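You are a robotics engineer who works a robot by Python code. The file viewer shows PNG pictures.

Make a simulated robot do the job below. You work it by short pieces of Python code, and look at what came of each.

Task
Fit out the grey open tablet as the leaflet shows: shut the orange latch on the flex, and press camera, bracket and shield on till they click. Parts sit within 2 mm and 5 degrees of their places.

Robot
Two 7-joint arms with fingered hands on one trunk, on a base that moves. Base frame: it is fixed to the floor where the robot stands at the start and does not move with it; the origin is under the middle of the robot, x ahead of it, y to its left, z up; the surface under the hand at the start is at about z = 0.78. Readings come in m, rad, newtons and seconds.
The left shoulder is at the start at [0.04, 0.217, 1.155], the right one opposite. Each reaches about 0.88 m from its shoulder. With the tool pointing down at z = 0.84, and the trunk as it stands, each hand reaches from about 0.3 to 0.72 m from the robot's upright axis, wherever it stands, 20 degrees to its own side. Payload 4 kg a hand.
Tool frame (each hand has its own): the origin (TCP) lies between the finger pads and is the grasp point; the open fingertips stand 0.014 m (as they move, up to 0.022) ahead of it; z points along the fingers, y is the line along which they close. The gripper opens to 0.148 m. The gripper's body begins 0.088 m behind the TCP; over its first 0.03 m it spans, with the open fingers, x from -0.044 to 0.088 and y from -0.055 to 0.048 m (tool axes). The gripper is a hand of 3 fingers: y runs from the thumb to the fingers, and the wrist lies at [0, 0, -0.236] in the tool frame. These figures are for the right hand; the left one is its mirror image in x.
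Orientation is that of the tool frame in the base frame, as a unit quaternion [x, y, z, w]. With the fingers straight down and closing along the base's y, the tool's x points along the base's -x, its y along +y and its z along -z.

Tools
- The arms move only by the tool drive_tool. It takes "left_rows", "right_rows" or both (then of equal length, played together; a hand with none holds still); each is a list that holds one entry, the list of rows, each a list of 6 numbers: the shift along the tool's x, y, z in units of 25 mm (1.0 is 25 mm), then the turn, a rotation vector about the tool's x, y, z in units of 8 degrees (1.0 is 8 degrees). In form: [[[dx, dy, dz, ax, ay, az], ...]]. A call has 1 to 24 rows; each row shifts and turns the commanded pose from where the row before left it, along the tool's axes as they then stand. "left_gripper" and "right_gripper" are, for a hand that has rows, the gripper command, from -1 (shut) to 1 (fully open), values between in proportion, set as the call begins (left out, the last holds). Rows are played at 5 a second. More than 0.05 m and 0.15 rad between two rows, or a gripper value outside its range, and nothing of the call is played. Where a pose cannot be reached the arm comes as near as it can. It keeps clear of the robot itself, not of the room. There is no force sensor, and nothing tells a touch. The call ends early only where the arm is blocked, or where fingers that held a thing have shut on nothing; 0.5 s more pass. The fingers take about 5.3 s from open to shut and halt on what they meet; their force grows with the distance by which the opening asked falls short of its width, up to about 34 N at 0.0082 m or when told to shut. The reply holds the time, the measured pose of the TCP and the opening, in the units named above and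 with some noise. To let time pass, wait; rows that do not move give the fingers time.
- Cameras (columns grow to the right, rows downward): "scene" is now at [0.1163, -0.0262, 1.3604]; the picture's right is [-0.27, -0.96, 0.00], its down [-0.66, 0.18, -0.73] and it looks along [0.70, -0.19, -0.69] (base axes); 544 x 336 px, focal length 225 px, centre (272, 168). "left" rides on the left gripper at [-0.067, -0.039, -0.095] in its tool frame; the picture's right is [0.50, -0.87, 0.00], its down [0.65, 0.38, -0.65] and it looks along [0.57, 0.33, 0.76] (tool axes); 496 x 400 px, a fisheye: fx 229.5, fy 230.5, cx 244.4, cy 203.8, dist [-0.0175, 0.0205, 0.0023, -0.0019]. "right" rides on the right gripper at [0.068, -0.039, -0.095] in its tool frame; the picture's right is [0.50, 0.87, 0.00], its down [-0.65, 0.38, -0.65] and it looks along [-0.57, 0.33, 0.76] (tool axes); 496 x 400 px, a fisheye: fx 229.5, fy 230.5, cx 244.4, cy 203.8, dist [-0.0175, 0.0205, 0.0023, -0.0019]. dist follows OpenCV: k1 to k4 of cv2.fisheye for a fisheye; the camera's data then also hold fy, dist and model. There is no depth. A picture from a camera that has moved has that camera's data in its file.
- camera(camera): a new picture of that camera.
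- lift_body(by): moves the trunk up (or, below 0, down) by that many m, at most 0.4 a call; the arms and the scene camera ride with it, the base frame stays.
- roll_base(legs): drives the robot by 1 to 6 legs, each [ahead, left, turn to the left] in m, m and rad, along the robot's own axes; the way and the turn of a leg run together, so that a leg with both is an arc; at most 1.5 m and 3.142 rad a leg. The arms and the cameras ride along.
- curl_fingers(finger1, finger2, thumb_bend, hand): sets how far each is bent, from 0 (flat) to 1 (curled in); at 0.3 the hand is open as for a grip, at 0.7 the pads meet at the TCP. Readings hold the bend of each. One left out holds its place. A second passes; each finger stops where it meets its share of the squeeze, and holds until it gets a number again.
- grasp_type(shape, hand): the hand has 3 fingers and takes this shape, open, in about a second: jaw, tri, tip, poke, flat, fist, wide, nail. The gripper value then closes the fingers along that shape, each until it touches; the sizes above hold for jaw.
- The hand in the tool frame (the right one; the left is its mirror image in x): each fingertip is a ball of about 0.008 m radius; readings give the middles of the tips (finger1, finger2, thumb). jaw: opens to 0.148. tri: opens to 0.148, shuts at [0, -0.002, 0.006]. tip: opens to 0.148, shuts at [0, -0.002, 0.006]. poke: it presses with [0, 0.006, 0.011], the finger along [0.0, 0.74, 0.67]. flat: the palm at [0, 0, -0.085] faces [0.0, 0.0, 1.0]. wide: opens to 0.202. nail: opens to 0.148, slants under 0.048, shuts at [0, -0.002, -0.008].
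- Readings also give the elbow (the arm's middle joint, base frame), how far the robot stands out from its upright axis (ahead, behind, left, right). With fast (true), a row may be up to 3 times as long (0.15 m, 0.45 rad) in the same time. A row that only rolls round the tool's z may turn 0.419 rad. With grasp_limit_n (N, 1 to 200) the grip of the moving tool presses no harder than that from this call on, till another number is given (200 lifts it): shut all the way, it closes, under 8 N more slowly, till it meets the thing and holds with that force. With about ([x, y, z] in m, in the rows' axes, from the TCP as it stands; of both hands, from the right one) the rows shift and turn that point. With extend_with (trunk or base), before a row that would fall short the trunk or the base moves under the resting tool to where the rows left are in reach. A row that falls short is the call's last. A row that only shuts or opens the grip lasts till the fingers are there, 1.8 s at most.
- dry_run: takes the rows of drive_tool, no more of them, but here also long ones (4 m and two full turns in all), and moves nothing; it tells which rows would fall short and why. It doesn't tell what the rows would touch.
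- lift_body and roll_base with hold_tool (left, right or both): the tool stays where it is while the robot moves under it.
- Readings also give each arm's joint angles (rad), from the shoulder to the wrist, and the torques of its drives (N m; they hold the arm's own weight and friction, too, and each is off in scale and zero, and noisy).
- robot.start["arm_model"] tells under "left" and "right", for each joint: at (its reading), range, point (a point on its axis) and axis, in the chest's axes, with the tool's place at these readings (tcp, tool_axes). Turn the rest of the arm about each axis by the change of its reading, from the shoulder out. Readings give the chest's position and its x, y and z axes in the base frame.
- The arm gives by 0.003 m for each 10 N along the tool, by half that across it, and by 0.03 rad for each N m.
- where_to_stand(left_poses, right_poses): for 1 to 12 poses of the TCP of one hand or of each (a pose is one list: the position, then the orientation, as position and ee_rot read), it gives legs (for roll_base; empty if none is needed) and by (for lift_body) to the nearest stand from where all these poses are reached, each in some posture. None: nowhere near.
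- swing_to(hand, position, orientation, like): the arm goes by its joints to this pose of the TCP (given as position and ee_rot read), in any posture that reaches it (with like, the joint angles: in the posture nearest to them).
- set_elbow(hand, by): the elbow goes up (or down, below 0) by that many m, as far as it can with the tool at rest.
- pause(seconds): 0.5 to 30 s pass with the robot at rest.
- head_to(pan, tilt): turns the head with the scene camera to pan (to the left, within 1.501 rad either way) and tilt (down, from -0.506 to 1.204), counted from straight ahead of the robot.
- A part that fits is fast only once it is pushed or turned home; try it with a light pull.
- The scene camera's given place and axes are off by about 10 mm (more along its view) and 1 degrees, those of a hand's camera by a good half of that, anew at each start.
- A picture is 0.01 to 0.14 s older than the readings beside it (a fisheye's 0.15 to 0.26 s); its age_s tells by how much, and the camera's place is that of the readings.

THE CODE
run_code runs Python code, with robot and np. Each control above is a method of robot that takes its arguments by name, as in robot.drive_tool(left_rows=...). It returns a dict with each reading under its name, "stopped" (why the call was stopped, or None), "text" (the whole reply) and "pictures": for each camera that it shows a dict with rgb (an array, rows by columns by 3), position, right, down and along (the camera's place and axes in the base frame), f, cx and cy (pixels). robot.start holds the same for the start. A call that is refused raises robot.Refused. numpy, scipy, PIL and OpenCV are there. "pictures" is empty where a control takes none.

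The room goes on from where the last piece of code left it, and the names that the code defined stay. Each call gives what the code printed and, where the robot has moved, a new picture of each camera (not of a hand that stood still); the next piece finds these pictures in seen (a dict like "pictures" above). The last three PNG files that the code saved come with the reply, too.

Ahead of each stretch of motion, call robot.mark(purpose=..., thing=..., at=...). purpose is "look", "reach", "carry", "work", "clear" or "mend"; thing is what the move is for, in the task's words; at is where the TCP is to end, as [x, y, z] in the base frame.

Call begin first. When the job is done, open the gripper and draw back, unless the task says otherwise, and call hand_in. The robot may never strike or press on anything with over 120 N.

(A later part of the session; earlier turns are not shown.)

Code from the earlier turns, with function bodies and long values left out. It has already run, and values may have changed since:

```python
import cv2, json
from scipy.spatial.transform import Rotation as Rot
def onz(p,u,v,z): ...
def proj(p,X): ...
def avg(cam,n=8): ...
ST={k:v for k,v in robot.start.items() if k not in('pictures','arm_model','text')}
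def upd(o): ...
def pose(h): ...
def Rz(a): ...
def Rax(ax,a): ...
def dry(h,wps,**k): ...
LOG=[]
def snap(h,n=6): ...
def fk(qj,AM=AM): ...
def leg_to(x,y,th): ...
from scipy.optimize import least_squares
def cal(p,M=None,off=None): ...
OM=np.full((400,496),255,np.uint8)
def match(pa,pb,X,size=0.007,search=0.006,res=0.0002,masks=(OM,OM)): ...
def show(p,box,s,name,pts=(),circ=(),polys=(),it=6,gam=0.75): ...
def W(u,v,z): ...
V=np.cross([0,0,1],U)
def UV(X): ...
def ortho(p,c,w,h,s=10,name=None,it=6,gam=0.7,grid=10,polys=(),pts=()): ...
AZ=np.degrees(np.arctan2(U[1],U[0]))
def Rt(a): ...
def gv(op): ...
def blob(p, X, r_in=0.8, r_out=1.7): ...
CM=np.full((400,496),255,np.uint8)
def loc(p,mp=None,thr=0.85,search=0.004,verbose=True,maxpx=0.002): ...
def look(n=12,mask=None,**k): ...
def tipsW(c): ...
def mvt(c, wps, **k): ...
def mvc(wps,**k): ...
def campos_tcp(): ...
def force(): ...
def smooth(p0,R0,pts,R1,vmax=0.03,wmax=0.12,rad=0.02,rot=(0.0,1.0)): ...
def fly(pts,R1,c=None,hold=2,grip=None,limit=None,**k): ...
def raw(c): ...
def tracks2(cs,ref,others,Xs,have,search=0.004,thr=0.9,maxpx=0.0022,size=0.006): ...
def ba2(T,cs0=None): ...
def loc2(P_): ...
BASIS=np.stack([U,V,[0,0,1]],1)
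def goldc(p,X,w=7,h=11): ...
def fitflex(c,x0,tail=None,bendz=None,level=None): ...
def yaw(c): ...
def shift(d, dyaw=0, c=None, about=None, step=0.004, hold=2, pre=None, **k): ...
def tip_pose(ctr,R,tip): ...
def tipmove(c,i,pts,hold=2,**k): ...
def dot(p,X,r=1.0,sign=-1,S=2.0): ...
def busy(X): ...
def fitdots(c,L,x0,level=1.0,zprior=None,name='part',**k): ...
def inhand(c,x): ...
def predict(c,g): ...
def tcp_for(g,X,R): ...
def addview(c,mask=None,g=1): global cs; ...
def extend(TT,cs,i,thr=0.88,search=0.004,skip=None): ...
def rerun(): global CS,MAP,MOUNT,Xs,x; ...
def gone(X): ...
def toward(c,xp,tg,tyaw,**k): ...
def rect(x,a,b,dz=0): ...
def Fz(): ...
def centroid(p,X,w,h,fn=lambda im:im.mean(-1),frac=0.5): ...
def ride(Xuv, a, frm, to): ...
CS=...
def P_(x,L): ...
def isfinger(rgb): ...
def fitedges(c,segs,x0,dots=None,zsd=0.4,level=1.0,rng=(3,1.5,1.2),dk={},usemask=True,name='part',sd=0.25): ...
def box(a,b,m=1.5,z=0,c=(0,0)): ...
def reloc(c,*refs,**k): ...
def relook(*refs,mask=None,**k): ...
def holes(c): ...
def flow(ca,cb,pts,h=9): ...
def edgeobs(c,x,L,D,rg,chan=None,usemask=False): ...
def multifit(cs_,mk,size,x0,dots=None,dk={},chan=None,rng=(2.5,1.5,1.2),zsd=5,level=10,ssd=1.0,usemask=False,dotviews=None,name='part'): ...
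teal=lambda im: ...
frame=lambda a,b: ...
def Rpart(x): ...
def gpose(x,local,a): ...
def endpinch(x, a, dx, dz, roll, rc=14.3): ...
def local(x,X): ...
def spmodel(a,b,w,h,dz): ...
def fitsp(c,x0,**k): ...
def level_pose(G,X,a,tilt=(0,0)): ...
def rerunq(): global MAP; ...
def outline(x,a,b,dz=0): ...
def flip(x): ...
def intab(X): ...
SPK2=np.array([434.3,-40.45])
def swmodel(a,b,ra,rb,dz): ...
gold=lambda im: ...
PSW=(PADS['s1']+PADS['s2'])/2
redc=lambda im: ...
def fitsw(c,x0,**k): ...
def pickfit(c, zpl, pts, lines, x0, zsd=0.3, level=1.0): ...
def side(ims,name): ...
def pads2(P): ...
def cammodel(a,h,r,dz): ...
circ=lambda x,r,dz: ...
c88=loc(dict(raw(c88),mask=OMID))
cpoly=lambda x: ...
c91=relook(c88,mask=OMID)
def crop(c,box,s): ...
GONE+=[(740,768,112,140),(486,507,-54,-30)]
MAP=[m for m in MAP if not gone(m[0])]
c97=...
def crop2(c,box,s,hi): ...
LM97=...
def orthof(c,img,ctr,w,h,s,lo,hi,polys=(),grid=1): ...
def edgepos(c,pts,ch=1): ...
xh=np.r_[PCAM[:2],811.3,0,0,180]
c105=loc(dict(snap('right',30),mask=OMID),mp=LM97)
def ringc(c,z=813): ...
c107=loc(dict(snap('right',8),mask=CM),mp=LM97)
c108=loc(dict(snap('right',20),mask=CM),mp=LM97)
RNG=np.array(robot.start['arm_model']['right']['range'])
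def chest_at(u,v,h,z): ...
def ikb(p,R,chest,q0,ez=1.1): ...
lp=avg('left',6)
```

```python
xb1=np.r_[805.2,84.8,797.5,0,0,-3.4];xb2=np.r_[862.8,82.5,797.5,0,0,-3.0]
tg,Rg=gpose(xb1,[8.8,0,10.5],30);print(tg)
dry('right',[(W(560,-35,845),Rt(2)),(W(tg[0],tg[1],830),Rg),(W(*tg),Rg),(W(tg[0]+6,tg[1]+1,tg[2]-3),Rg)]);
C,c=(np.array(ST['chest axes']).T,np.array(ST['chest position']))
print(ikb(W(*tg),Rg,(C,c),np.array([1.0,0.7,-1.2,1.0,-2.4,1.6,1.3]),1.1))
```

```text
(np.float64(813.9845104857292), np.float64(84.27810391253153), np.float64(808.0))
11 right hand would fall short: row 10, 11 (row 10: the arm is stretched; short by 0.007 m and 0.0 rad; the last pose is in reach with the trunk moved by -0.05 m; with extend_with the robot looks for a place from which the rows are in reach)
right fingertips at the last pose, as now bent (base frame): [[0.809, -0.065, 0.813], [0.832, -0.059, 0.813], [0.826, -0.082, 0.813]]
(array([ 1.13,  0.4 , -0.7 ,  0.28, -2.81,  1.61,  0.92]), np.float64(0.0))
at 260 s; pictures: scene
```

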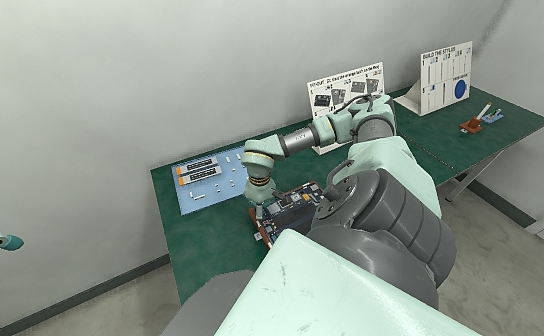

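```python
def ike(p,R,chest,q0,ez):
    C,c=chest
    def f(qj):
        a,b,pts=fk(qj)
        return np.r_[(C@a+c-p-[-0.003,0.001,0.004])*10,Rot.from_matrix(C@b@R.T).as_rotvec()*2,((C@pts[3]+c)[2]-ez)*0.3]
    r=least_squares(f,q0);return r.x,np.abs(r.fun[:3]).max()*100
def track(path,chest,dez):
    q=np.array(ST['right_joint angles']);p0=np.array([540,-46,845.]);a0=0;out=[]
    for X,a in path:
        for t in np.linspace(0,1,6)[1:]:
            q,e=ike(W(*(p0+(np.array(X)-p0)*t)),Rt(a0+(a-a0)*t),chest,q,chest[1][2]+dez)
        p0=np.array(X,float);a0=a;out.append((np.round(q,2),round(e,1)))
    return out
for c in LOG[::6]:
    if c['cam']=='right': print(np.round(UV(c['tcp'][0])),c['st']['right_joint angles'],round(c['st']['right_elbow'][2]-c['st']['chest position'][2],3),c['st']['robot x, y, heading'][2])
path=[((872,82,808),27),((814,84,808),27),((485,-136,830),30),((431,-136,835),30),((541,-300,810),60)]
for st in [(69,145,29.4,1.195),(78,140,52,1.255),(78,140,47,1.195)]:
    for dez in (-0.1,-0.17):
        print(st,dez)
        for (X,a),r in zip(path,track(path,chest_at(*st),dez)): print('  ',X,*r)
```

```text
[ 699. -632.  992.] [1.616, 0.965, -1.096, 0.127, -2.065, 1.415, 0.908] 0.023 -0.0
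[ 548. -200.  850.] [1.278, 0.883, -1.346, 1.726, -2.389, 1.941, 1.899] -0.065 -0.0
[691.  30. 784.] [1.175, 1.058, -1.415, 1.593, -2.265, 1.653, 1.049] -0.072 0.333
[ 482. -232.  812.] [1.086, 1.96, -1.698, 2.197, -2.103, 1.166, 1.054] 0.052 0.333
[ 520. -238.  815.] [1.021, 1.829, -1.562, 2.15, -2.274, 1.414, 1.054] 0.033 0.333
[ 520. -211.  818.] [1.068, 1.864, -1.583, 2.142, -2.086, 1.267, 2.59] 0.038 0.333
[ 521. -212.  818.] [1.054, 1.862, -1.571, 2.133, -2.072, 1.26, 2.578] 0.037 0.333
[878. -72. 792.] [0.983, 1.408, -1.337, 0.822, -1.826, 1.485, 1.091] -0.042 0.776
[ 482. -265.  817.] [0.915, 2.012, -1.602, 2.126, -1.962, 1.04, -0.154] 0.076 0.328
[ 482. -272.  811.] [0.939, 2.005, -1.644, 2.091, -1.944, 1.016, -0.154] 0.076 0.328
[ 481. -278.  812.] [0.92, 2.014, -1.635, 2.084, -1.937, 1.004, -0.176] 0.077 0.328
[ 426. -278.  820.] [0.742, 2.028, -1.539, 2.155, -1.909, 1.121, -2.203] 0.099 0.328
[ 430. -276.  813.] [0.812, 2.08, -1.672, 2.286, -2.215, 0.962, -1.97] 0.104 0.33
[432. -24. 831.] [0.469, 1.393, -1.246, 2.435, -2.677, 1.339, 1.749] -0.078 0.328
[513.  -3. 834.] [0.644, 1.248, -1.173, 2.204, -2.553, 1.59, 1.59] -0.109 0.328
[495. -47. 819.] [0.73, 1.37, -1.414, 2.234, -2.532, 1.368, 0.56] -0.071 0.328
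[756. 131. 787.] [1.143, 0.607, -1.487, 0.897, -2.166, 1.447, -0.901] -0.126 0.328
[754. 132. 804.] [1.197, 0.588, -1.543, 0.892, -2.185, 1.534, -0.915] -0.118 0.328
[542. -48. 813.] [0.422, 1.339, -0.99, 2.061, -2.405, 1.347, 2.429] -0.09 0.328
[540. -45. 810.] [0.459, 1.295, -1.009, 2.073, -2.496, 1.478, 2.438] -0.105 0.328
(69, 145, 29.4, 1.195) -0.1
   (872, 82, 808) [ 1.28  0.42 -1.11  0.19 -2.41  1.53  0.91] 16.3
   (814, 84, 808) [ 1.21  0.6  -1.21  0.66 -2.4   1.72  1.12] 0.0
   (485, -136, 830) [-0.84  1.19  0.55  2.32 -2.56  1.84  1.49] 0.0
   (431, -136, 835) [-1.    1.1   0.66  2.49 -2.63  1.88  1.53] 0.0
   (541, -300, 810) [-0.99  1.08  0.84  1.79 -2.41  1.73  0.35] 0.0
(69, 145, 29.4, 1.195) -0.17
   (872, 82, 808) [ 1.23  0.34  0.1   0.2  -3.61  1.63  0.77] 16.3
   (814, 84, 808) [ 1.02  0.29  0.18  0.66 -3.87  2.11  0.55] 0.0
   (485, -136, 830) [-0.59  0.99  0.51  2.32 -2.82  2.23  1.16] 0.0
   (431, -136, 835) [-0.75  0.91  0.61  2.49 -2.86  2.26  1.19] 0.0
   (541, -300, 810) [-0.68  0.92  0.83  1.79 -2.77  2.11  0.05] 0.0
(78, 140, 52, 1.255) -0.1
   (872, 82, 808) [ 1.07  1.03 -1.51  0.58 -1.78  1.36  1.13] 0.0
   (814, 84, 808) [ 0.77  1.21 -1.11  1.11 -2.07  1.4   1.47] 0.0
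   (485, -136, 830) [-1.29  0.6   0.82  2.29 -2.61  1.57  1.4 ] 0.0
   (431, -136, 835) [-1.32  0.45  0.8   2.41 -2.7   1.6   1.36] 0.0
   (541, -300, 810) [-1.28  0.58  1.    1.68 -2.29  1.44  0.27] 0.0
(78, 140, 52, 1.255) -0.17
   (872, 82, 808) [ 3.87  2.37 -3.    0.58 -3.3   1.86  0.72] 0.0
   (814, 84, 808) [ 3.54  2.12 -3.44  1.11 -2.65  1.8   1.21] 0.0
   (485, -136, 830) [ 2.07  2.7  -2.23  2.29 -2.8   1.92  1.07] 0.0
   (431, -136, 835) [ 2.03  2.87 -2.22  2.41 -2.87  1.95  1.01] 0.0
   (541, -300, 810) [ 2.11  2.67 -1.98  1.68 -2.63  1.8  -0.  ] 0.0
(78, 140, 47, 1.195) -0.1
   (872, 82, 808) [ 1.04  0.96 -0.99  0.68 -2.39  1.72  1.05] 0.0
   (814, 84, 808) [ 0.86  1.13 -0.96  1.17 -2.33  1.71  1.36] 0.0
   (485, -136, 830) [-1.24  0.7   0.99  2.41 -2.59  1.85  1.33] 0.0
   (431, -136, 835) [-1.28  0.55  0.99  2.55 -2.66  1.88  1.3 ] 0.0
   (541, -300, 810) [-1.24  0.64  1.16  1.81 -2.41  1.73  0.2 ] 0.0
(78, 140, 47, 1.195) -0.17
   (872, 82, 808) [ 4.04  2.54 -2.72  0.68 -3.87  2.13  0.46] 0.0
   (814, 84, 808) [ 3.73  2.22 -3.39  1.17 -2.96  2.13  1.01] 0.0
   (485, -136, 830) [ 2.14  2.57 -2.12  2.41 -2.84  2.23  0.99] 0.0
   (431, -136, 835) [ 2.08  2.72 -2.09  2.55 -2.88  2.26  0.95] 0.0
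   (541, -300, 810) [ 2.16  2.58 -1.89  1.81 -2.77  2.11 -0.1 ] 0.0
at 260 s; pictures: none, as the robot has not moved
```

```python
for st in [(78,140,52,1.255),(78,120,55,1.255),(78,140,55,1.255)]:
    ch=chest_at(*st);print(st,ike(W(872,82,808),Rt(27),ch,np.array([1,1.2,-1.3,.8,-1.8,1.5,1.1]),1.17)[0].round(2))
    for X,a in [((485,-136,830),30),((431,-136,835),30),((541,-300,810),60)]:
        for dez in (0.02,0.07,0.12):
            q,e=ike(W(*X),Rt(a),ch,np.array([0.9,2.0,-1.6,2.15,-2.1,1.1,1.5]),1.255+dez);print('  ',X,dez,np.round(q,2),round(e,1),UV(ch[0]@fk(q)[2][3]+ch[1]))
def P7(X,R): return [float(v) for v in np.r_[W(*X),Rot.from_matrix(R).as_quat()]]
o=robot.where_to_stand(right_poses=[P7((875,82,806),Rt(27)),P7((814,84,808),Rt(27)),P7((485,-136,822),Rt(30)),P7((431,-136,835),Rt(30)),P7((541,-300,810),Rt(60))]);print(o['text'])
```

```text
(78, 140, 52, 1.255) [ 1.2   1.02 -1.9   0.58 -1.45  1.26  1.14]
   (485, -136, 830) 0.02 [ 1.36  2.19 -2.36  2.29 -2.48  0.94  2.02] 0.0 [ 396.03 -304.37 1275.  ]
   (485, -136, 830) 0.07 [ 0.8   1.96 -2.15  2.29 -2.73  0.59  2.66] 0.0 [ 486.98 -248.75 1325.  ]
   (485, -136, 830) 0.12 [ 0.1   1.87 -1.68  2.29 -3.26  0.48  3.37] 0.0 [ 546.38 -189.45 1336.12]
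   (431, -136, 835) 0.02 [ 1.38  2.3  -2.47  2.41 -2.67  0.99  2.08] 0.0 [ 355.67 -316.34 1275.  ]
   (431, -136, 835) 0.07 [ 0.58  1.89 -2.18  2.41 -3.31  0.67  3.17] 0.0 [ 511.14 -229.26 1324.31]
   (431, -136, 835) 0.12 [ 0.58  1.89 -2.18  2.41 -3.31  0.66  3.17] 0.1 [ 511.13 -229.24 1324.4 ]
   (541, -300, 810) 0.02 [ 1.38  2.25 -2.37  1.68 -1.71  0.72  0.59] 0.0 [ 373.13 -311.78 1275.  ]
   (541, -300, 810) 0.07 [ 0.74  1.92 -2.35  1.68 -0.04  0.17 -0.43] 0.0 [ 494.5  -244.15 1320.05]
   (541, -300, 810) 0.12 [ 0.74  1.92 -2.35  1.68 -0.04  0.17 -0.43] 0.0 [ 494.5  -244.14 1320.1 ]
(78, 120, 55, 1.255) [ 1.15  1.08 -1.77  0.64 -1.56  1.27  1.2 ]
   (485, -136, 830) 0.02 [ 1.37  2.21 -2.39  2.32 -2.53  0.95  2.1 ] 0.0 [ 409.92 -310.74 1275.  ]
   (485, -136, 830) 0.07 [ 0.79  1.96 -2.18  2.32 -2.85  0.59  2.81] 0.0 [ 507.96 -245.81 1325.  ]
   (485, -136, 830) 0.12 [ 0.22  1.87 -1.81  2.32 -3.28  0.53  3.37] 0.0 [ 555.65 -195.19 1332.47]
   (431, -136, 835) 0.02 [ 1.38  2.31 -2.51  2.44 -2.74  1.    2.17] 0.0 [ 374.05 -322.63 1275.  ]
   (431, -136, 835) 0.07 [ 0.7   1.9  -2.31  2.44 -3.33  0.72  3.17] 0.0 [ 520.12 -236.86 1318.11]
   (431, -136, 835) 0.12 [ 0.7   1.9  -2.31  2.44 -3.33  0.72  3.17] 0.1 [ 520.11 -236.85 1318.21]
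   (541, -300, 810) 0.02 [ 1.39  2.32 -2.38  1.73 -1.77  0.73  0.66] 0.0 [ 374.29 -322.56 1275.  ]
   (541, -300, 810) 0.07 [ 0.81  1.96 -2.43  1.73 -0.03  0.13 -0.41] 0.0 [ 500.6  -252.4  1322.51]
   (541, -300, 810) 0.12 [ 0.81  1.96 -2.43  1.73 -3.11 -0.13  2.8 ] 0.0 [ 500.53 -252.45 1322.55]
(78, 140, 55, 1.255) [ 1.11  1.12 -1.71  0.66 -1.59  1.27  1.18]
   (485, -136, 830) 0.02 [ 1.39  2.28 -2.39  2.28 -2.47  0.94  1.97] 0.0 [ 386.26 -299.04 1275.  ]
   (485, -136, 830) 0.07 [ 0.95  2.04 -2.29  2.28 -2.7   0.58  2.58] 0.0 [ 477.35 -248.77 1325.  ]
   (485, -136, 830) 0.12 [ 0.38  1.9  -1.97  2.28 -3.26  0.46  3.33] 0.0 [ 541.78 -189.82 1337.12]
   (431, -136, 835) 0.02 [ 1.4   2.4  -2.48  2.4  -2.65  0.99  2.  ] 0.0 [ 341.48 -310.01 1275.  ]
   (431, -136, 835) 0.07 [ 0.93  2.04 -2.45  2.4  -3.12  0.66  2.89] 0.0 [ 475.54 -249.98 1325.  ]
   (431, -136, 835) 0.12 [ 0.77  1.96 -2.38  2.4  -3.31  0.64  3.14] 0.0 [ 503.69 -228.86 1326.89]
   (541, -300, 810) 0.02 [ 1.39  2.32 -2.4   1.66 -1.68  0.72  0.54] 0.0 [ 372.72 -302.99 1275.  ]
   (541, -300, 810) 0.07 [ 0.88  1.98 -2.49  1.66 -0.05  0.19 -0.46] 0.0 [ 492.87 -239.2  1318.72]
   (541, -300, 810) 0.12 [ 0.88  1.98 -2.49  1.66 -0.05  0.19 -0.46] 0.0 [ 492.86 -239.2  1318.77]
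legs: [[0.075, 0.075, 0.0], [0.0, 0.0, 0.524]]
by: -0.2
at 260 s; pictures: scene
```

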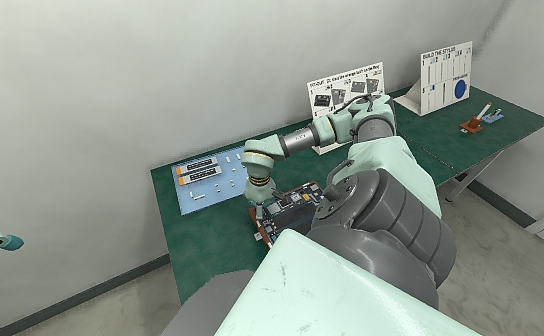

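```python
for n,(x,y),z in [('foot back',(573,108),20),('foot front vis',(652,165),20),('corner',(650,225),781),('front edge',(980,288),781),('left edge',(675,10),781),('stripe',(637,120),100),('bar',(593,105),30)]:
    print(n,UV(onz(lp,x/2,y/2,z*1e-3)))
show(lp,(230,0,420,170),6,'a.png',polys=[[W(69+276*np.cos(t),145+276*np.sin(t),z) for t in np.linspace(0,6.28,60)] for z in (0,200)]);
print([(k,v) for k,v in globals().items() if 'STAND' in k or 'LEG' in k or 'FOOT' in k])
print([ (c['cam'],c['st']['time_s']) for c in LOG if c['cam']!='right'])
l0=robot.start['pictures']['left'];show(l0,(0,0,496,400),2,'b.png');
```

```text
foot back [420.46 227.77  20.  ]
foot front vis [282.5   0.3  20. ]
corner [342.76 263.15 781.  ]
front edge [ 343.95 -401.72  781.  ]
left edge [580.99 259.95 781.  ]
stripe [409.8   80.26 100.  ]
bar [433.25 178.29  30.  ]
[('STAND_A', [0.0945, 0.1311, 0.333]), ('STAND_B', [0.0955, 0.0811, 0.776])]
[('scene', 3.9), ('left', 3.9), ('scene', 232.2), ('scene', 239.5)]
at 260 s; pictures: a.png, b.png
```

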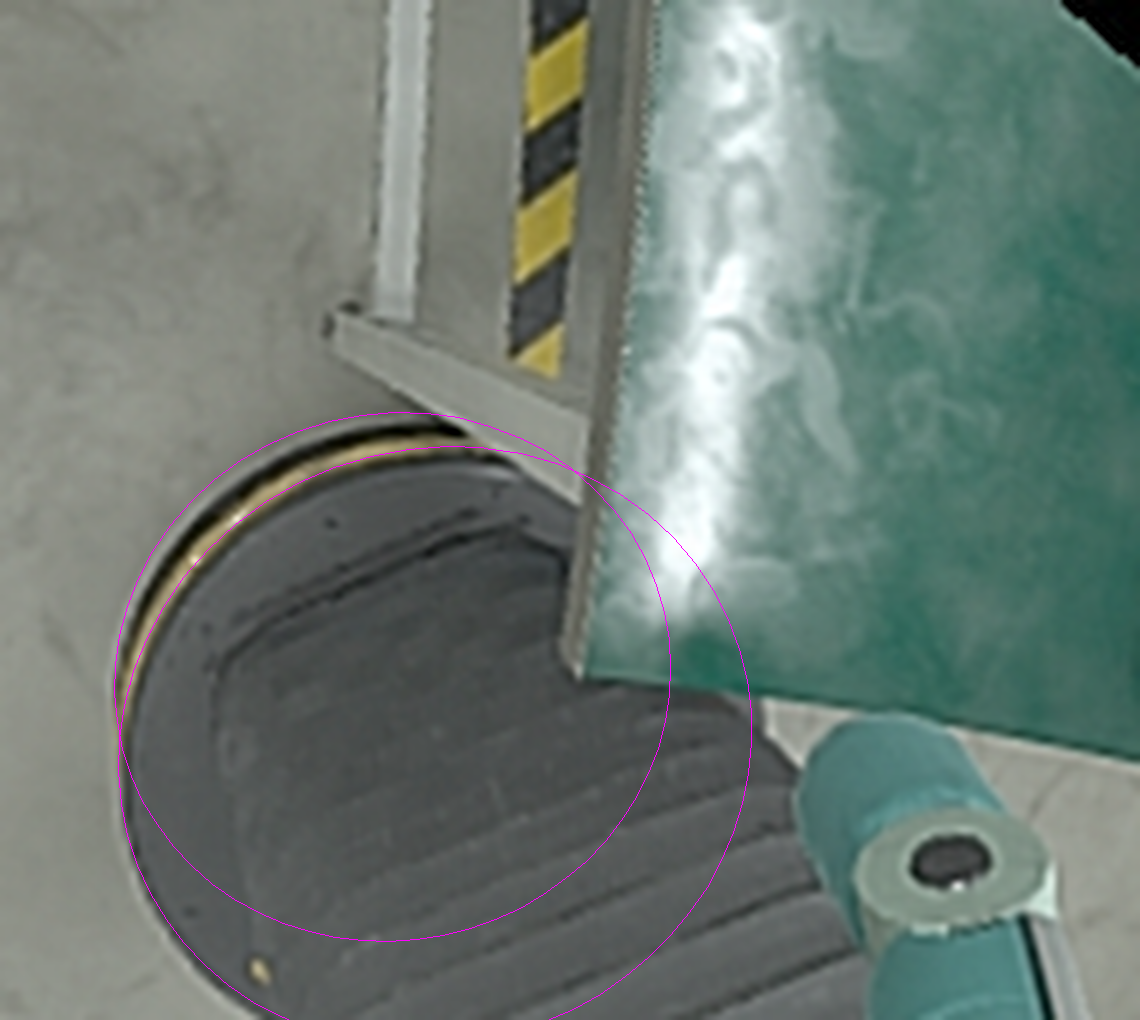

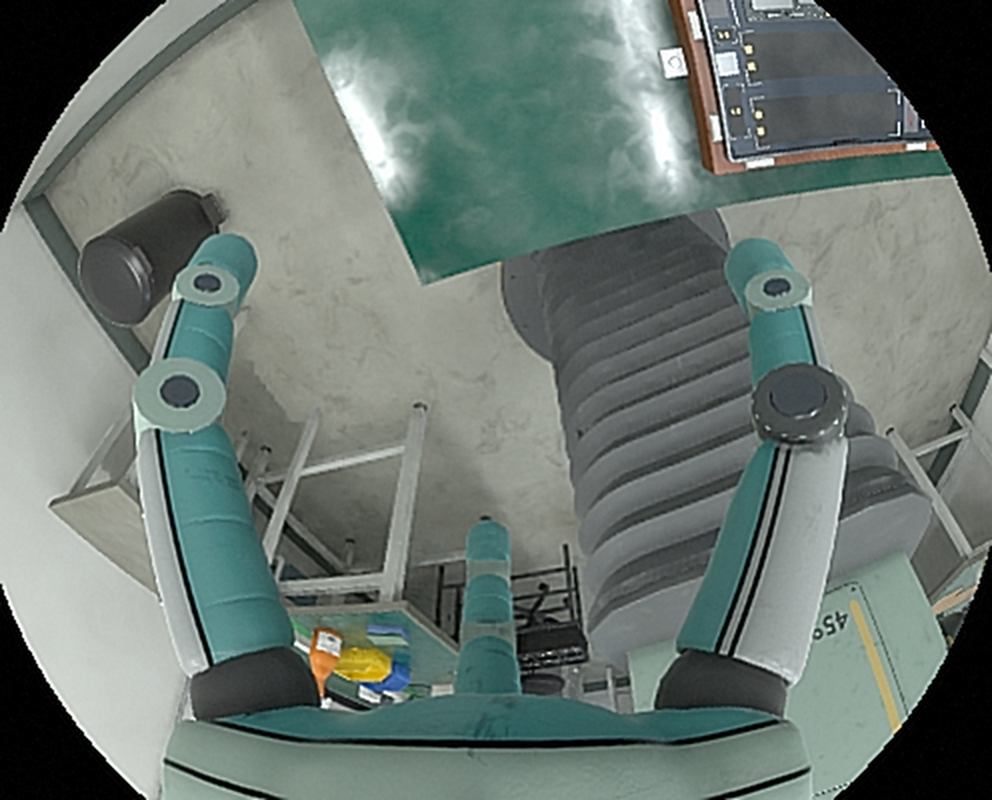

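```python
GONE+=[(530,551,-54,-34)];MAP=[m for m in MAP if not gone(m[0])]
STAND_C=[*W(80,135,0)[:2],np.radians(53+AZ)]
tg,Rg=gpose(xb1,[8.8,0,10.5],30)
robot.mark(purpose='reach',thing='battery',at=list(W(*tg)))
print(ride(UV(pose('right')[0]),0,ST['robot x, y, heading'],STAND_C),leg_to(*STAND_C))
o=upd(robot.roll_base(legs=[leg_to(*STAND_C)]));print(o['stopped'],o['robot x, y, heading'],STAND_C)
if not o['stopped']:
    o=upd(robot.grasp_type(shape='jaw',hand='right'));print(o['stopped'],o['right_fingertips'])
CMD={h:pose(h) for h in ('left','right')};print(UV(CMD['right'][0]))
c109=look(mask=OM,search=0.008)
```

```text
((np.float64(587.44), np.float64(147.18), np.float64(831.9)), np.float64(23.548622817504132)) [0.0011505278910476184, -0.014861415198353857, 0.41100100247571086]
None [0.1005, 0.1172, 0.741] [np.float64(0.10358838120610564), np.float64(0.1178747100912598), np.float64(0.7390010024757109)]
None [[0.0682, 0.0405, 0.0076], [-0.0691, 0.0402, 0.0072], [-0.0003, -0.0806, 0.0067]]
[588.45 150.33 831.2 ]
loc n 3 med 0.13 corr [ 0.28 -1.03 -0.03] [-0.26 -0.01 -3.41] sd [0.66 0.43 0.51] TCP [588.73 149.3  831.17] yaw 23.43 zaxis [-3.07  2.98]
at 263 s; pictures: scene, right, left
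```

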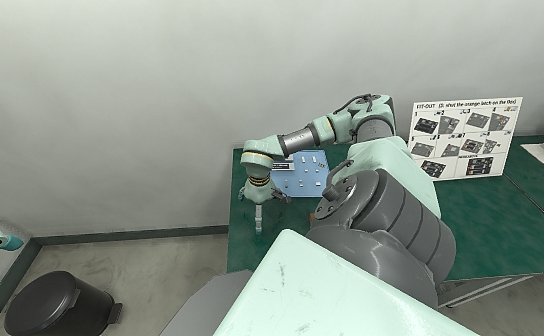

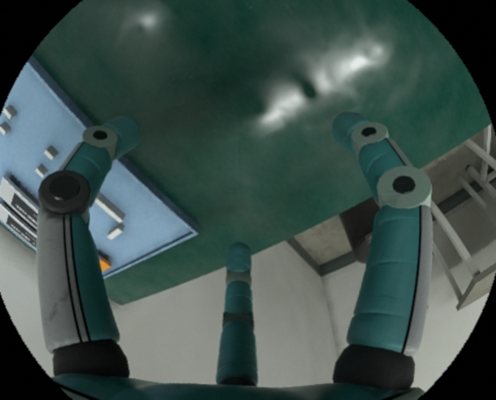

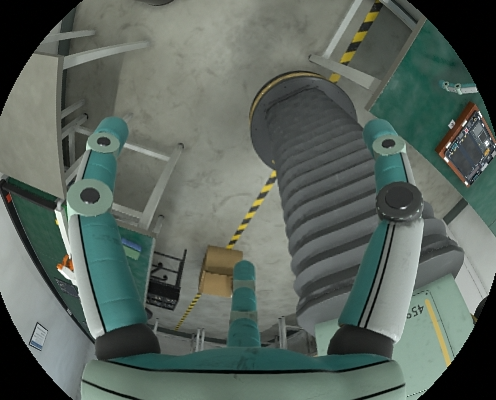

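```python
tg,Rg=gpose(xb1,[9,0,24],30)
fly([(tg[0]-10,tg[1]+3,831),tg],Rg,vmax=0.025,rad=0.01,grip=gv(0.062),hold=4)
p=snap('right',12);print(np.round(p['tips']*1e3,1))
show(cal(p),(0,0,496,400),2,'a.png',polys=[[W(*q) for q in outline(xb1,40,160)]]);
```

```text
t 267.0 uvz [815.22  83.52 821.2 ] err [ 1.03 -0.75 -0.3 ] deg [ 0.04 -0.11  0.16] open 0.0611 q [0.651, 1.246, -0.935, 1.183, -2.145, 1.463, 1.485] tau [8.71, 13.77, 6.39, 1.66, 0.0, 0.12, 0.0]
[[ 33.1  18.8   6.5]
 [-33.   19.1   6.6]
 [  0.4 -38.3   6.2]]
at 267 s; pictures: scene, right, a.png
```

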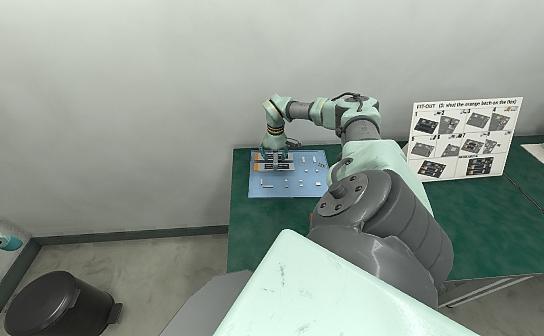

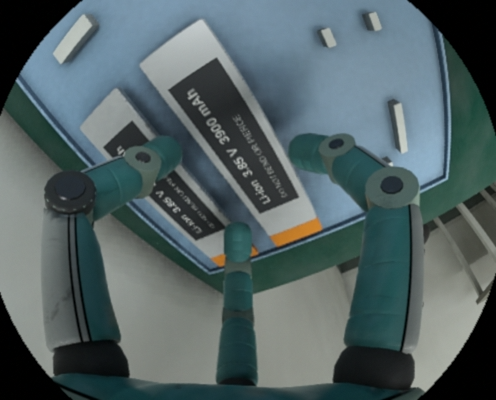

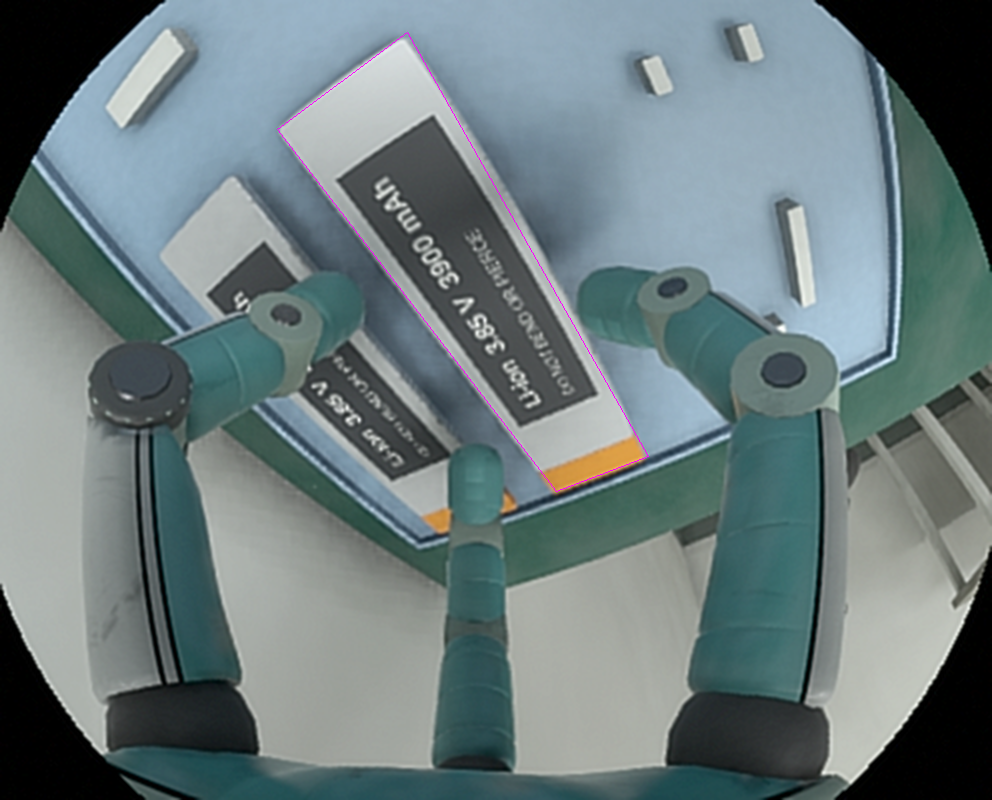

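```python
JM=np.full((400,496),255,np.uint8)
for pl in [[(75,800),(75,345),(180,315),(270,268),(345,255),(385,290),(370,340),(300,410),(200,450),(255,690),(270,800)],[(425,800),(438,450),(455,428),(500,428),(515,460),(530,800)],[(690,800),(695,700),(722,420),(640,360),(560,335),(555,270),(610,255),(700,260),(790,325),(850,360),(850,800)],[(60,740),(930,740),(930,800),(60,800)]]:
    cv2.fillPoly(JM,[(np.array(pl)/2).astype(np.int32)],0)
yy,xx=np.mgrid[:400,:496];JM[np.hypot(xx-244.4,yy-203.8)>254]=0
c110=loc(dict(p,mask=JM))
def batmodel(la,lb,lc,a,y0,y1,y2,dz,lx):
    return box(la,lb,2,0.1,(lx,lc))+[([a/2,y0+3,0],[a/2,y1-3,0]),([-a/2+3,y0,0],[a/2-3,y0,0]),([-a/2+3,y1,0],[a/2-3,y1,0]),([-a/2+3,y2,dz],[a/2-3,y2,dz]),([-a/2,y0+3,0],[-a/2,y1-3,0])]
x_,BS=multifit([c110,c88,c91],batmodel,[29.5,99,-10,40,-80,65,80,-1,0],xb1,level=0.5,rng=(2,1.2,1.0),zsd=0.5,ssd=1.0,usemask=True)
bpoly=lambda x:[outline(x,40,160),outline(x,40,160,-4.3)]
ortho(c110,(805,85,797.5),180,70,8,'a.png',polys=bpoly(x_));ortho(c110,(805,85,797.5),180,70,8,'b.png');
ortho(CS[3],(805,85,797.5),180,70,8,'c.png',polys=bpoly(x_));
```

```text
loc n 22 med 0.23 corr [-1.04 -0.46 -0.51] [-0.33 -0.43 -0.21] sd [0.07 0.05 0.12] TCP [814.18  83.05 820.69] yaw 26.74 zaxis [2.33 0.32]
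part [805.13  84.61 797.47   0.01  -0.21  -3.47  29.53  99.02  -9.94  38.94 -80.12  64.89  80.15   0.19  -0.  ] sd [0.03 0.5  0.01 0.01 0.04 0.01] n [566, 551, 481] med 0.1
at 267 s; pictures: a.png, b.png, c.png
```

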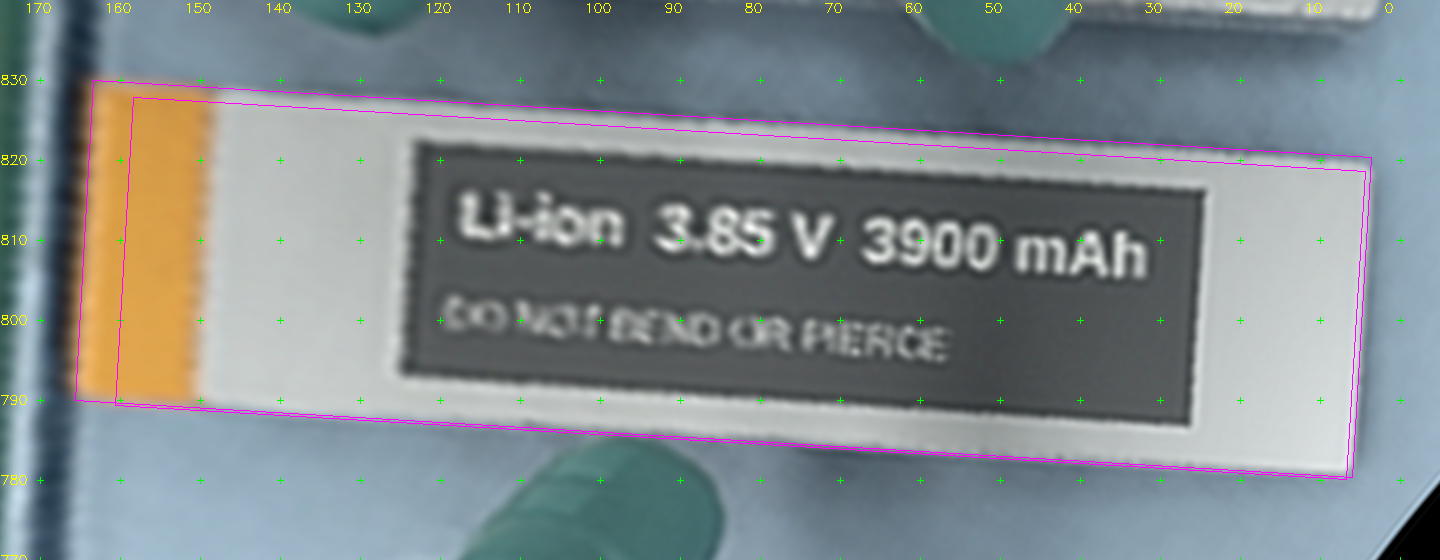

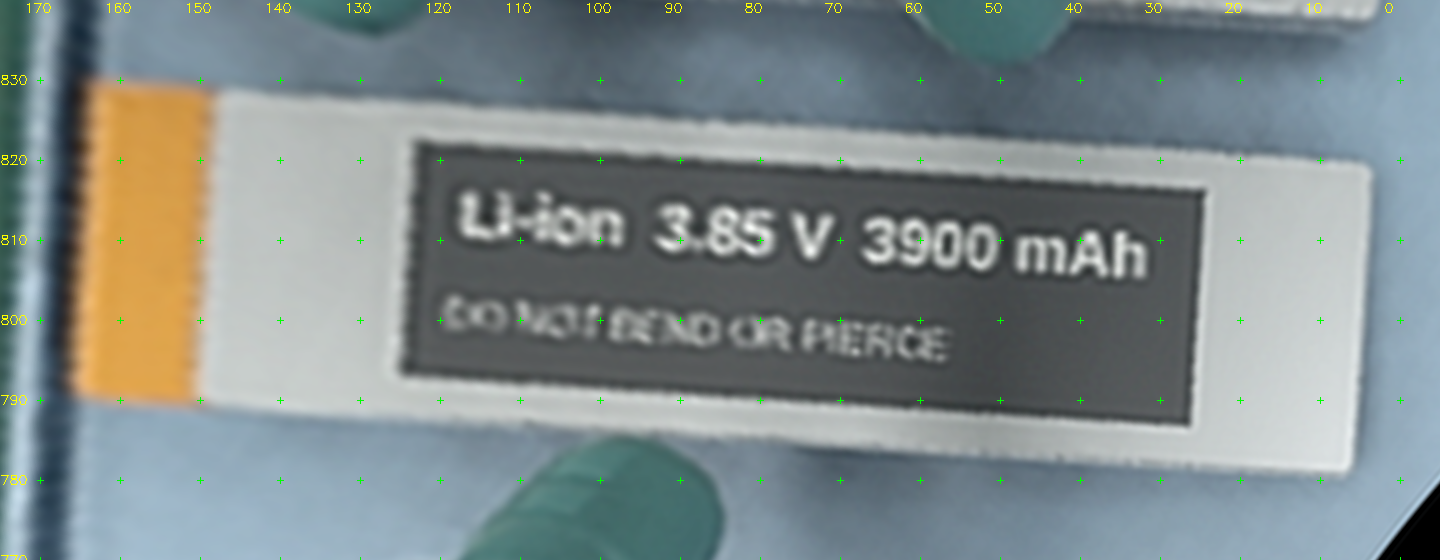

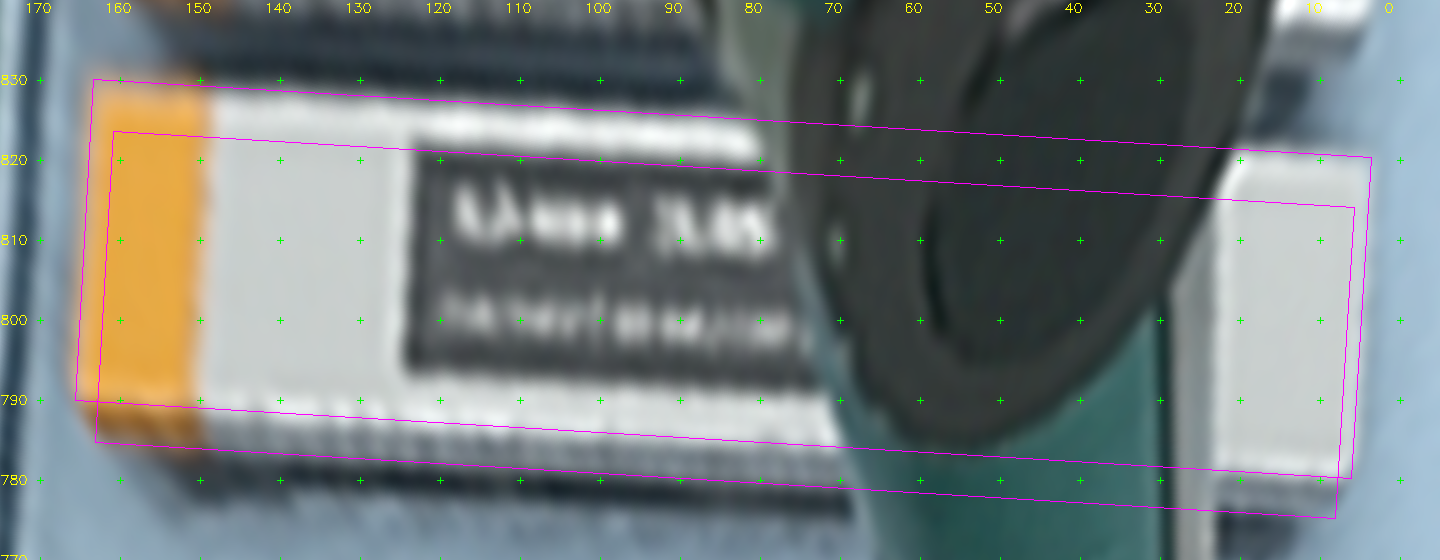

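```python
def fitb(c,x0,**k): return multifit([c],batmodel,BS,x0,rng=(3,1.5,1.0),ssd=0.002,usemask=True,**k)[0]
x110=fitb(c110,x_)
tg,Rg=gpose(x110,[9,0,11.0],30)
fly([(tg[0],tg[1],tg[2]+6),tg],Rg,c=c110,vmax=0.006,rad=0.004,hold=2)
c111=relook(c110,mask=JM)
x111=fitb(c111,x110)
print(local(x111,c111['tcp'][0]),[local(x111,t) for t in tipsW(c111)])
```

```text
part [805.19  84.59 797.41   0.05  -0.24  -3.54  29.53  99.02  -9.94  38.94 -80.12  64.89  80.15   0.19  -0.  ] sd [0.01 0.01 0.03 0.03 0.09 0.01] n [553] med 0.1
t 268.3 uvz [814.95  85.5  808.9 ] err [0.82 1.48 0.45] deg [ 0.09  0.17 -0.29] open 0.0611 q [0.641, 1.223, -0.935, 1.155, -2.143, 1.443, 1.491] tau [8.68, 12.98, 6.25, 1.2, 0.06, 0.03, 0.01]
loc n 25 med 0.05 corr [-1.05 -1.05  0.45] [-1.11 -0.38  2.58] sd [0.04 0.03 0.07] TCP [813.9   84.45 809.35] yaw 26.32 zaxis [1.64 1.42]
part [805.2   84.56 797.39   0.14  -0.12  -3.5   29.53  99.02  -9.94  38.94 -80.12  64.89  80.15   0.19  -0.  ] sd [0.01 0.01 0.03 0.03 0.07 0.01] n [564] med 0.1
[ 8.71  0.45 11.94] [array([-29.36,   0.3 ,   5.45]), array([27.83, 33.43,  5.3 ]), array([ 27.41, -32.98,   5.77])]
at 268 s; pictures: scene, right
```

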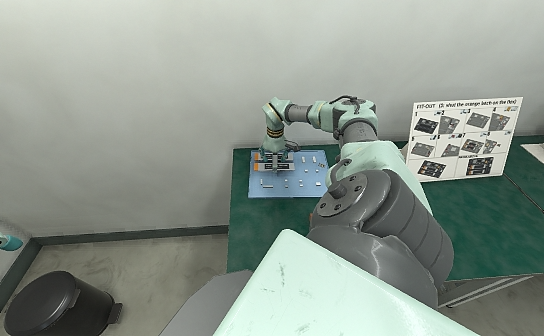

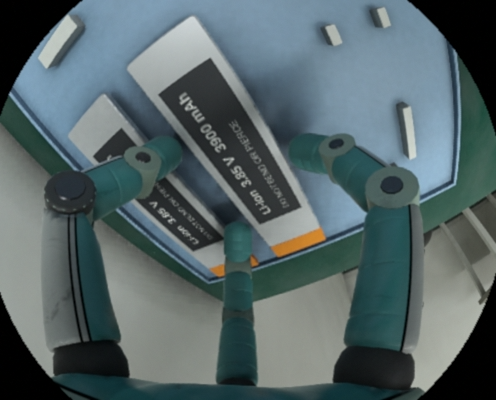

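```python
shift((0.2,-0.2,-1.1),hold=0)
mvc([],grip=-1,limit=8,hold=2)
c112=relook(c110,mask=JM)
x112=fitb(c112,x111)
print(local(x112,c112['tcp'][0]),[local(x112,t) for t in tipsW(c112)])
```

```text
t 268.9 uvz [814.28  83.65 808.3 ] err [-0.04 -0.18  0.95] deg [ 0.06  0.28 -0.29] open 0.0611 q [0.641, 1.222, -0.935, 1.15, -2.143, 1.442, 1.487] tau [8.55, 13.22, 6.74, 1.4, 0.13, -0.02, -0.04]
t 271.2 uvz [814.19  84.14 809.8 ] err [-0.14  0.31  2.45] deg [ 0.02  0.39 -0.17] open 0.0334 q [0.642, 1.222, -0.935, 1.148, -2.143, 1.447, 1.482] tau [7.98, 12.21, 5.41, 1.29, 0.12, 0.09, -0.05]
loc n 6 med 0.17 corr [ 0.16 -0.64 -0.56] [-0.7  -1.71  1.12] sd [0.11 0.11 0.14] TCP [814.35  83.5  809.24] yaw 26.35 zaxis [-0.82  0.56]
part [805.08  86.56 797.97  -0.2   -2.16  -4.91  29.53  99.02  -9.94  38.94 -80.12  64.89  80.15   0.19   0.  ] sd [0.01 0.01 0.03 0.04 0.13 0.02] n [271] med 0.11
[ 9.92 -2.26 10.9 ] [array([-25.26,  -1.86,   6.76]), array([18.14, 12.16,  8.19]), array([ 18.53, -17.73,   5.65])]
at 271 s; pictures: scene, right
```

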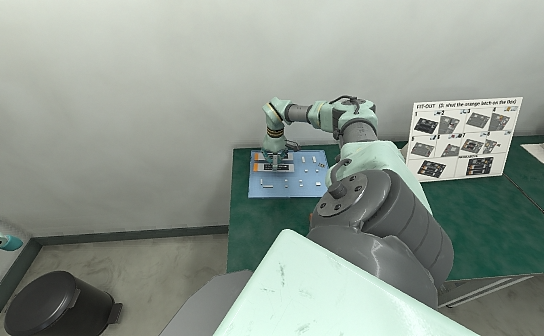

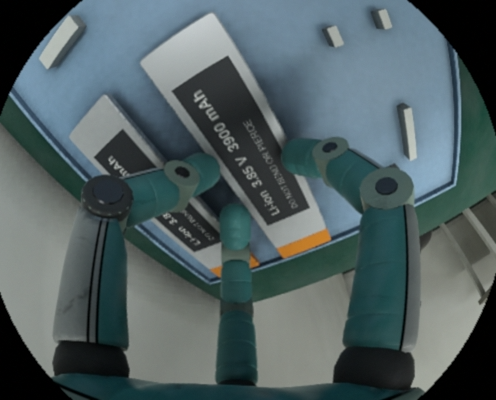

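```python
def fitb_wide(c,x0,cref,xref):
    # match label features from a reference view, then refine by edges
    Ls=[[14.7,39.5,0],[-14.7,39.5,0],[14.7,-59.4,0],[-14.7,-59.4,0],[5,25,0],[5,0,0],[5,-25,0],[5,-48,0],[19,-79,0],[-19,-79,0]];ob=[]
    def pt(c,x,L,h):
        g=np.arange(-h,h+1)*0.4;X=P_(x,(np.array(L)+np.stack(np.meshgrid(g,g,[0],indexing='ij'),-1)[:,:,0]).reshape(-1,3)).reshape(len(g),len(g),3)
        uv=proj(c,X@BASIS.T*1e-3).astype(np.float32);return cv2.remap(c['rgb'].astype(np.float32),uv[...,0],uv[...,1],cv2.INTER_CUBIC)
    for L in Ls:
        m=cv2.matchTemplate(pt(c,x0,L,45),pt(cref,xref,L,18),cv2.TM_CCOEFF_NORMED);i,j=np.unravel_index(m.argmax(),m.shape)
        if m.max()>0.75: ob.append((L,proj(c,W(*P_(x0,np.array(L)+[(i-27)*.4,(j-27)*.4,0])[0]))))
    L=np.array([o[0] for o in ob]);uv=np.array([o[1] for o in ob])
    r=least_squares(lambda x:(proj(c,P_(x,L)@BASIS.T*1e-3)-uv).ravel(),x0,loss='soft_l1');print(len(ob),np.round(r.x,2))
    return fitb(c,r.x)
x112=fitb_wide(c112,x111,c111,x111)
print(local(x112,c112['tcp'][0]),[local(x112,t) for t in tipsW(c112)],c112['tips'],ST['right_bend'])
show(c112,(100,0,400,290),3,'a.png',polys=[[W(*q) for q in outline(x112,40,160)]],circ=[(t,0.008) for t in tipsW(c112)]);
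```

```text
10 [800.61  87.03 797.26   0.82  -2.87  -4.57]
part [800.38  86.94 797.75  -0.13  -2.75  -4.88  29.53  99.02  -9.94  38.94 -80.12  64.89  80.15   0.19   0.  ] sd [0.01 0.01 0.03 0.03 0.11 0.01] n [522] med 0.1
[14.75 -2.23 10.79] [array([-20.47,  -1.81,   7.01]), array([22.96, 12.18,  7.97]), array([ 23.3 , -17.71,   5.49])] [[ 0.0297  0.0185  0.0055]
 [-0.0146  0.008   0.0024]
 [ 0.0005 -0.0178  0.0049]] [0.56, 0.67, 0.64]
at 271 s; pictures: a.png
```

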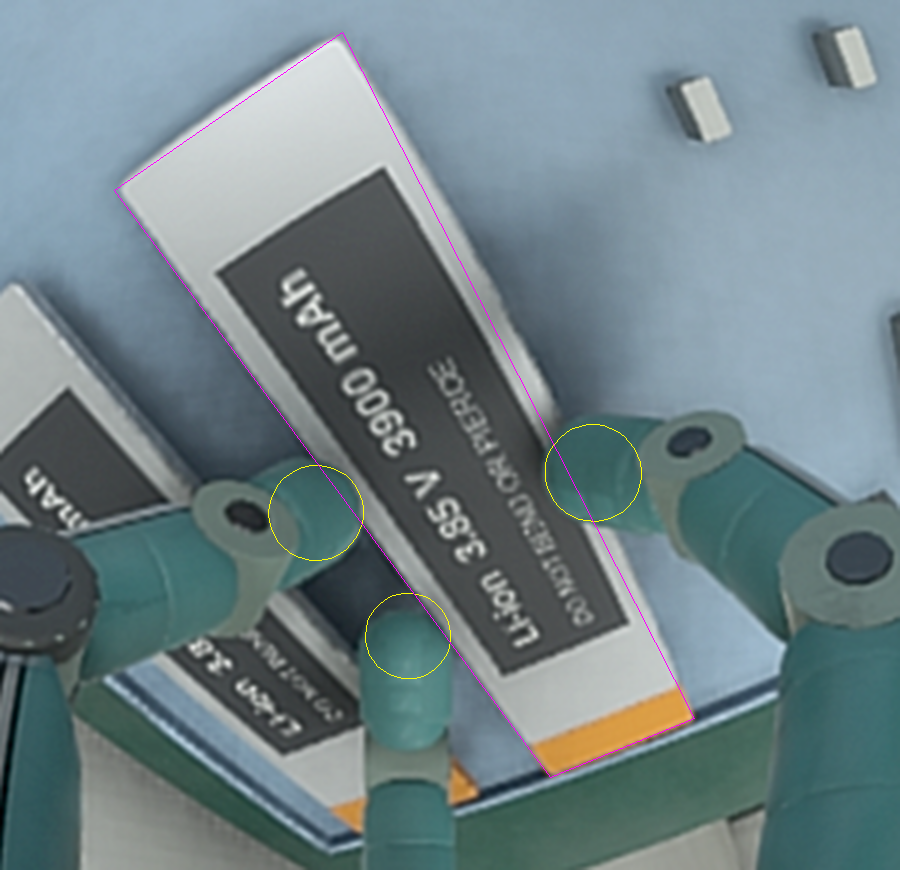

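```python
robot.mark(purpose='mend',thing='battery',at=list(W(809.5,86,806)))
mvc([],grip=gv(0.066),hold=2)
MAP=[m for m in MAP if not (775<UV(m[0])[0]<835 and -5<UV(m[0])[1]<172)];GONE+=[(775,835,-5,172)]
TM110=[(X,c110) for X,_ in MAP if UV(X)[0]>640]+[(W(*p),c110) for p in [(735.5,48,793),(705.5,49,793),(724,140,793),(745,139,793),(710,133,793),(709,99,793)]]
c113=look(mp=TM110,mask=JM)
x113=fitb_wide(c113,x112,c111,x111)
print(local(x113,c113['tcp'][0]),[local(x113,t) for t in tipsW(c113)])
```

```text
t 272.4 uvz [813.83  83.87 808.5 ] err [-0.49  0.04  1.15] deg [ 0.09  0.17 -0.17] open 0.0658 q [0.641, 1.222, -0.935, 1.15, -2.143, 1.442, 1.487] tau [8.53, 13.32, 6.12, 1.28, 0.02, 0.06, -0.13]
loc n 9 med 0.07 corr [ 0.31  0.14 -0.74] [-1.86 -0.94 -0.25] sd [0.07 0.08 0.14] TCP [814.14  84.01 807.76] yaw 26.27 zaxis [2.21 0.67]
10 [801.29  87.06 797.     0.94  -1.48  -4.67]
part [801.16  87.03 797.42   0.07  -0.54  -5.02  29.53  99.02  -9.94  38.94 -80.12  64.89  80.15   0.19  -0.  ] sd [0.01 0.01 0.03 0.03 0.09 0.01] n [559] med 0.13
[13.29 -1.85 10.22] [array([-27.66,  -3.08,   4.61]), array([33.25, 34.76,  4.83]), array([ 34.8 , -37.32,   4.01])]
at 272 s; pictures: scene, right
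```

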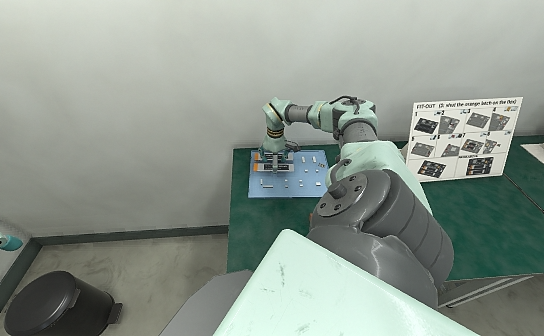

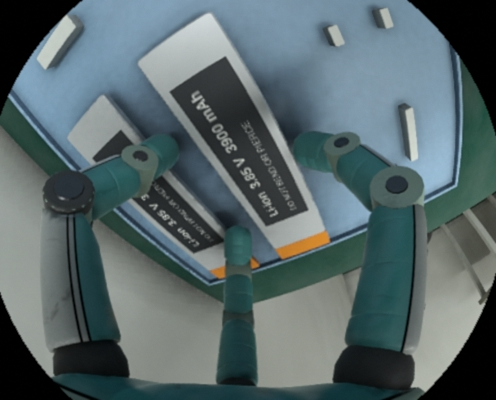

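```python
xl=np.r_[x113[:3],0,0,x113[5]]
tg=tuple(P_(xl,[9.5,0,7.3])[0]);Rg=Rpart(xl)@Rax(V,1.0)@Rt(30)
CMD['right']=(c113['tcp'][0].copy(),c113['tcp'][1].copy())
mvc([(W(tg[0],tg[1],tg[2]+2.5),Rg,0.003),(W(*tg),Rg,0.002)],hold=1)
c114=look(mp=TM110,mask=JM);x114=fitb(c114,x113)
L=[local(x114,t) for t in tipsW(c114)];print(local(x114,c114['tcp'][0]),L)
if max(l[2] for l in L)<3.6 and np.linalg.norm(x114[:3]-x113[:3])<0.7:
    mvc([],grip=-1,limit=5,hold=2)
    c115=look(mp=TM110,mask=JM);x115=fitb_wide(c115,x114,c114,x114)
    print(local(x115,c115['tcp'][0]),[local(x115,t) for t in tipsW(c115)])
```

```text
t 273.7 uvz [811.04  87.31 805.  ] err [0.42 1.12 0.28] deg [-0.08  0.09 -0.18] open 0.0658 q [0.642, 1.213, -0.935, 1.141, -2.14, 1.457, 1.503] tau [8.41, 12.92, 6.53, 1.82, -0.04, 0.01, -0.04]
loc n 9 med 0.11 corr [-0.66 -1.16  1.01] [-1.28 -0.57  0.12] sd [0.07 0.08 0.13] TCP [810.39  86.15 806.01] yaw 24.80 zaxis [-18.4   -1.05]
part [801.26  86.91 797.23  -0.11  -0.23  -5.06  29.53  99.02  -9.94  38.94 -80.12  64.89  80.15   0.19  -0.  ] sd [0.01 0.01 0.03 0.03 0.08 0.01] n [555] med 0.11
[9.2  0.03 8.74] [array([-31.85,  -0.18,   3.76]), array([29.98, 36.13,  3.03]), array([ 29.72, -35.96,   2.22])]
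at 274 s; pictures: scene, right
```

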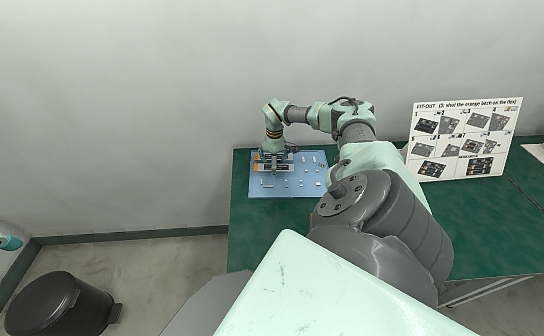

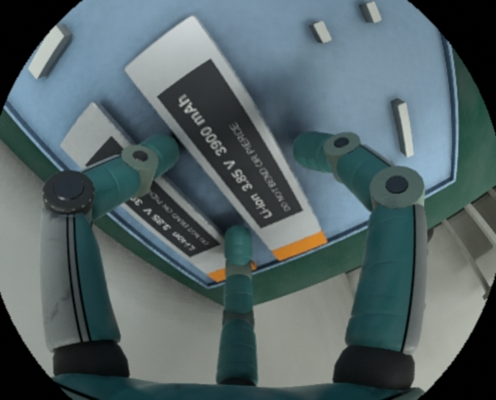

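```python
shift((0,0,-0.9),hold=0)
mvc([],grip=-1,limit=5,hold=2)
c115=look(mp=TM110,mask=JM);x115=fitb_wide(c115,x114,c114,x114)
print(local(x115,c115['tcp'][0]),[local(x115,t) for t in tipsW(c115)])
show(c115,(100,0,400,290),3,'a.png',polys=[[W(*q) for q in outline(x115,40,160)]],circ=[(t,0.008) for t in tipsW(c115)]);
```

```text
t 274.1 uvz [810.73  86.84 804.8 ] err [0.1  0.65 0.98] deg [-0.08  0.09 -0.18] open 0.0658 q [0.642, 1.211, -0.935, 1.138, -2.14, 1.454, 1.499] tau [8.34, 12.58, 6.34, 1.28, 0.12, -0.02, -0.1]
t 277.0 uvz [812.3   86.02 804.8 ] err [ 1.68 -0.17  0.98] deg [-0.01 -0.13 -0.18] open 0.0195 q [0.642, 1.211, -0.935, 1.138, -2.142, 1.454, 1.501] tau [7.33, 11.79, 5.78, 2.96, 0.88, 0.74, -0.04]
loc n 9 med 0.1 corr [ 1.3  -1.06 -0.54] [-1.28 -0.71 -2.27] sd [0.07 0.08 0.13] TCP [813.61  84.96 804.26] yaw 24.67 zaxis [-14.46   0.21]
10 [791.13  92.54 797.35   0.01 -14.99  -3.9 ]
part [790.9   92.46 797.67  -0.76 -14.91  -4.17  29.53  99.02  -9.94  38.94 -80.12  64.89  80.15   0.19   0.  ] sd [0.01 0.01 0.02 0.03 0.12 0.01] n [494] med 0.1
[24.11 -5.81  0.43] [array([-18.01,  -3.58,   5.75]), array([28.44,  0.16, -5.3 ]), array([ 26.46, -13.6 ,  -7.35])]
at 277 s; pictures: scene, right, a.png
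```

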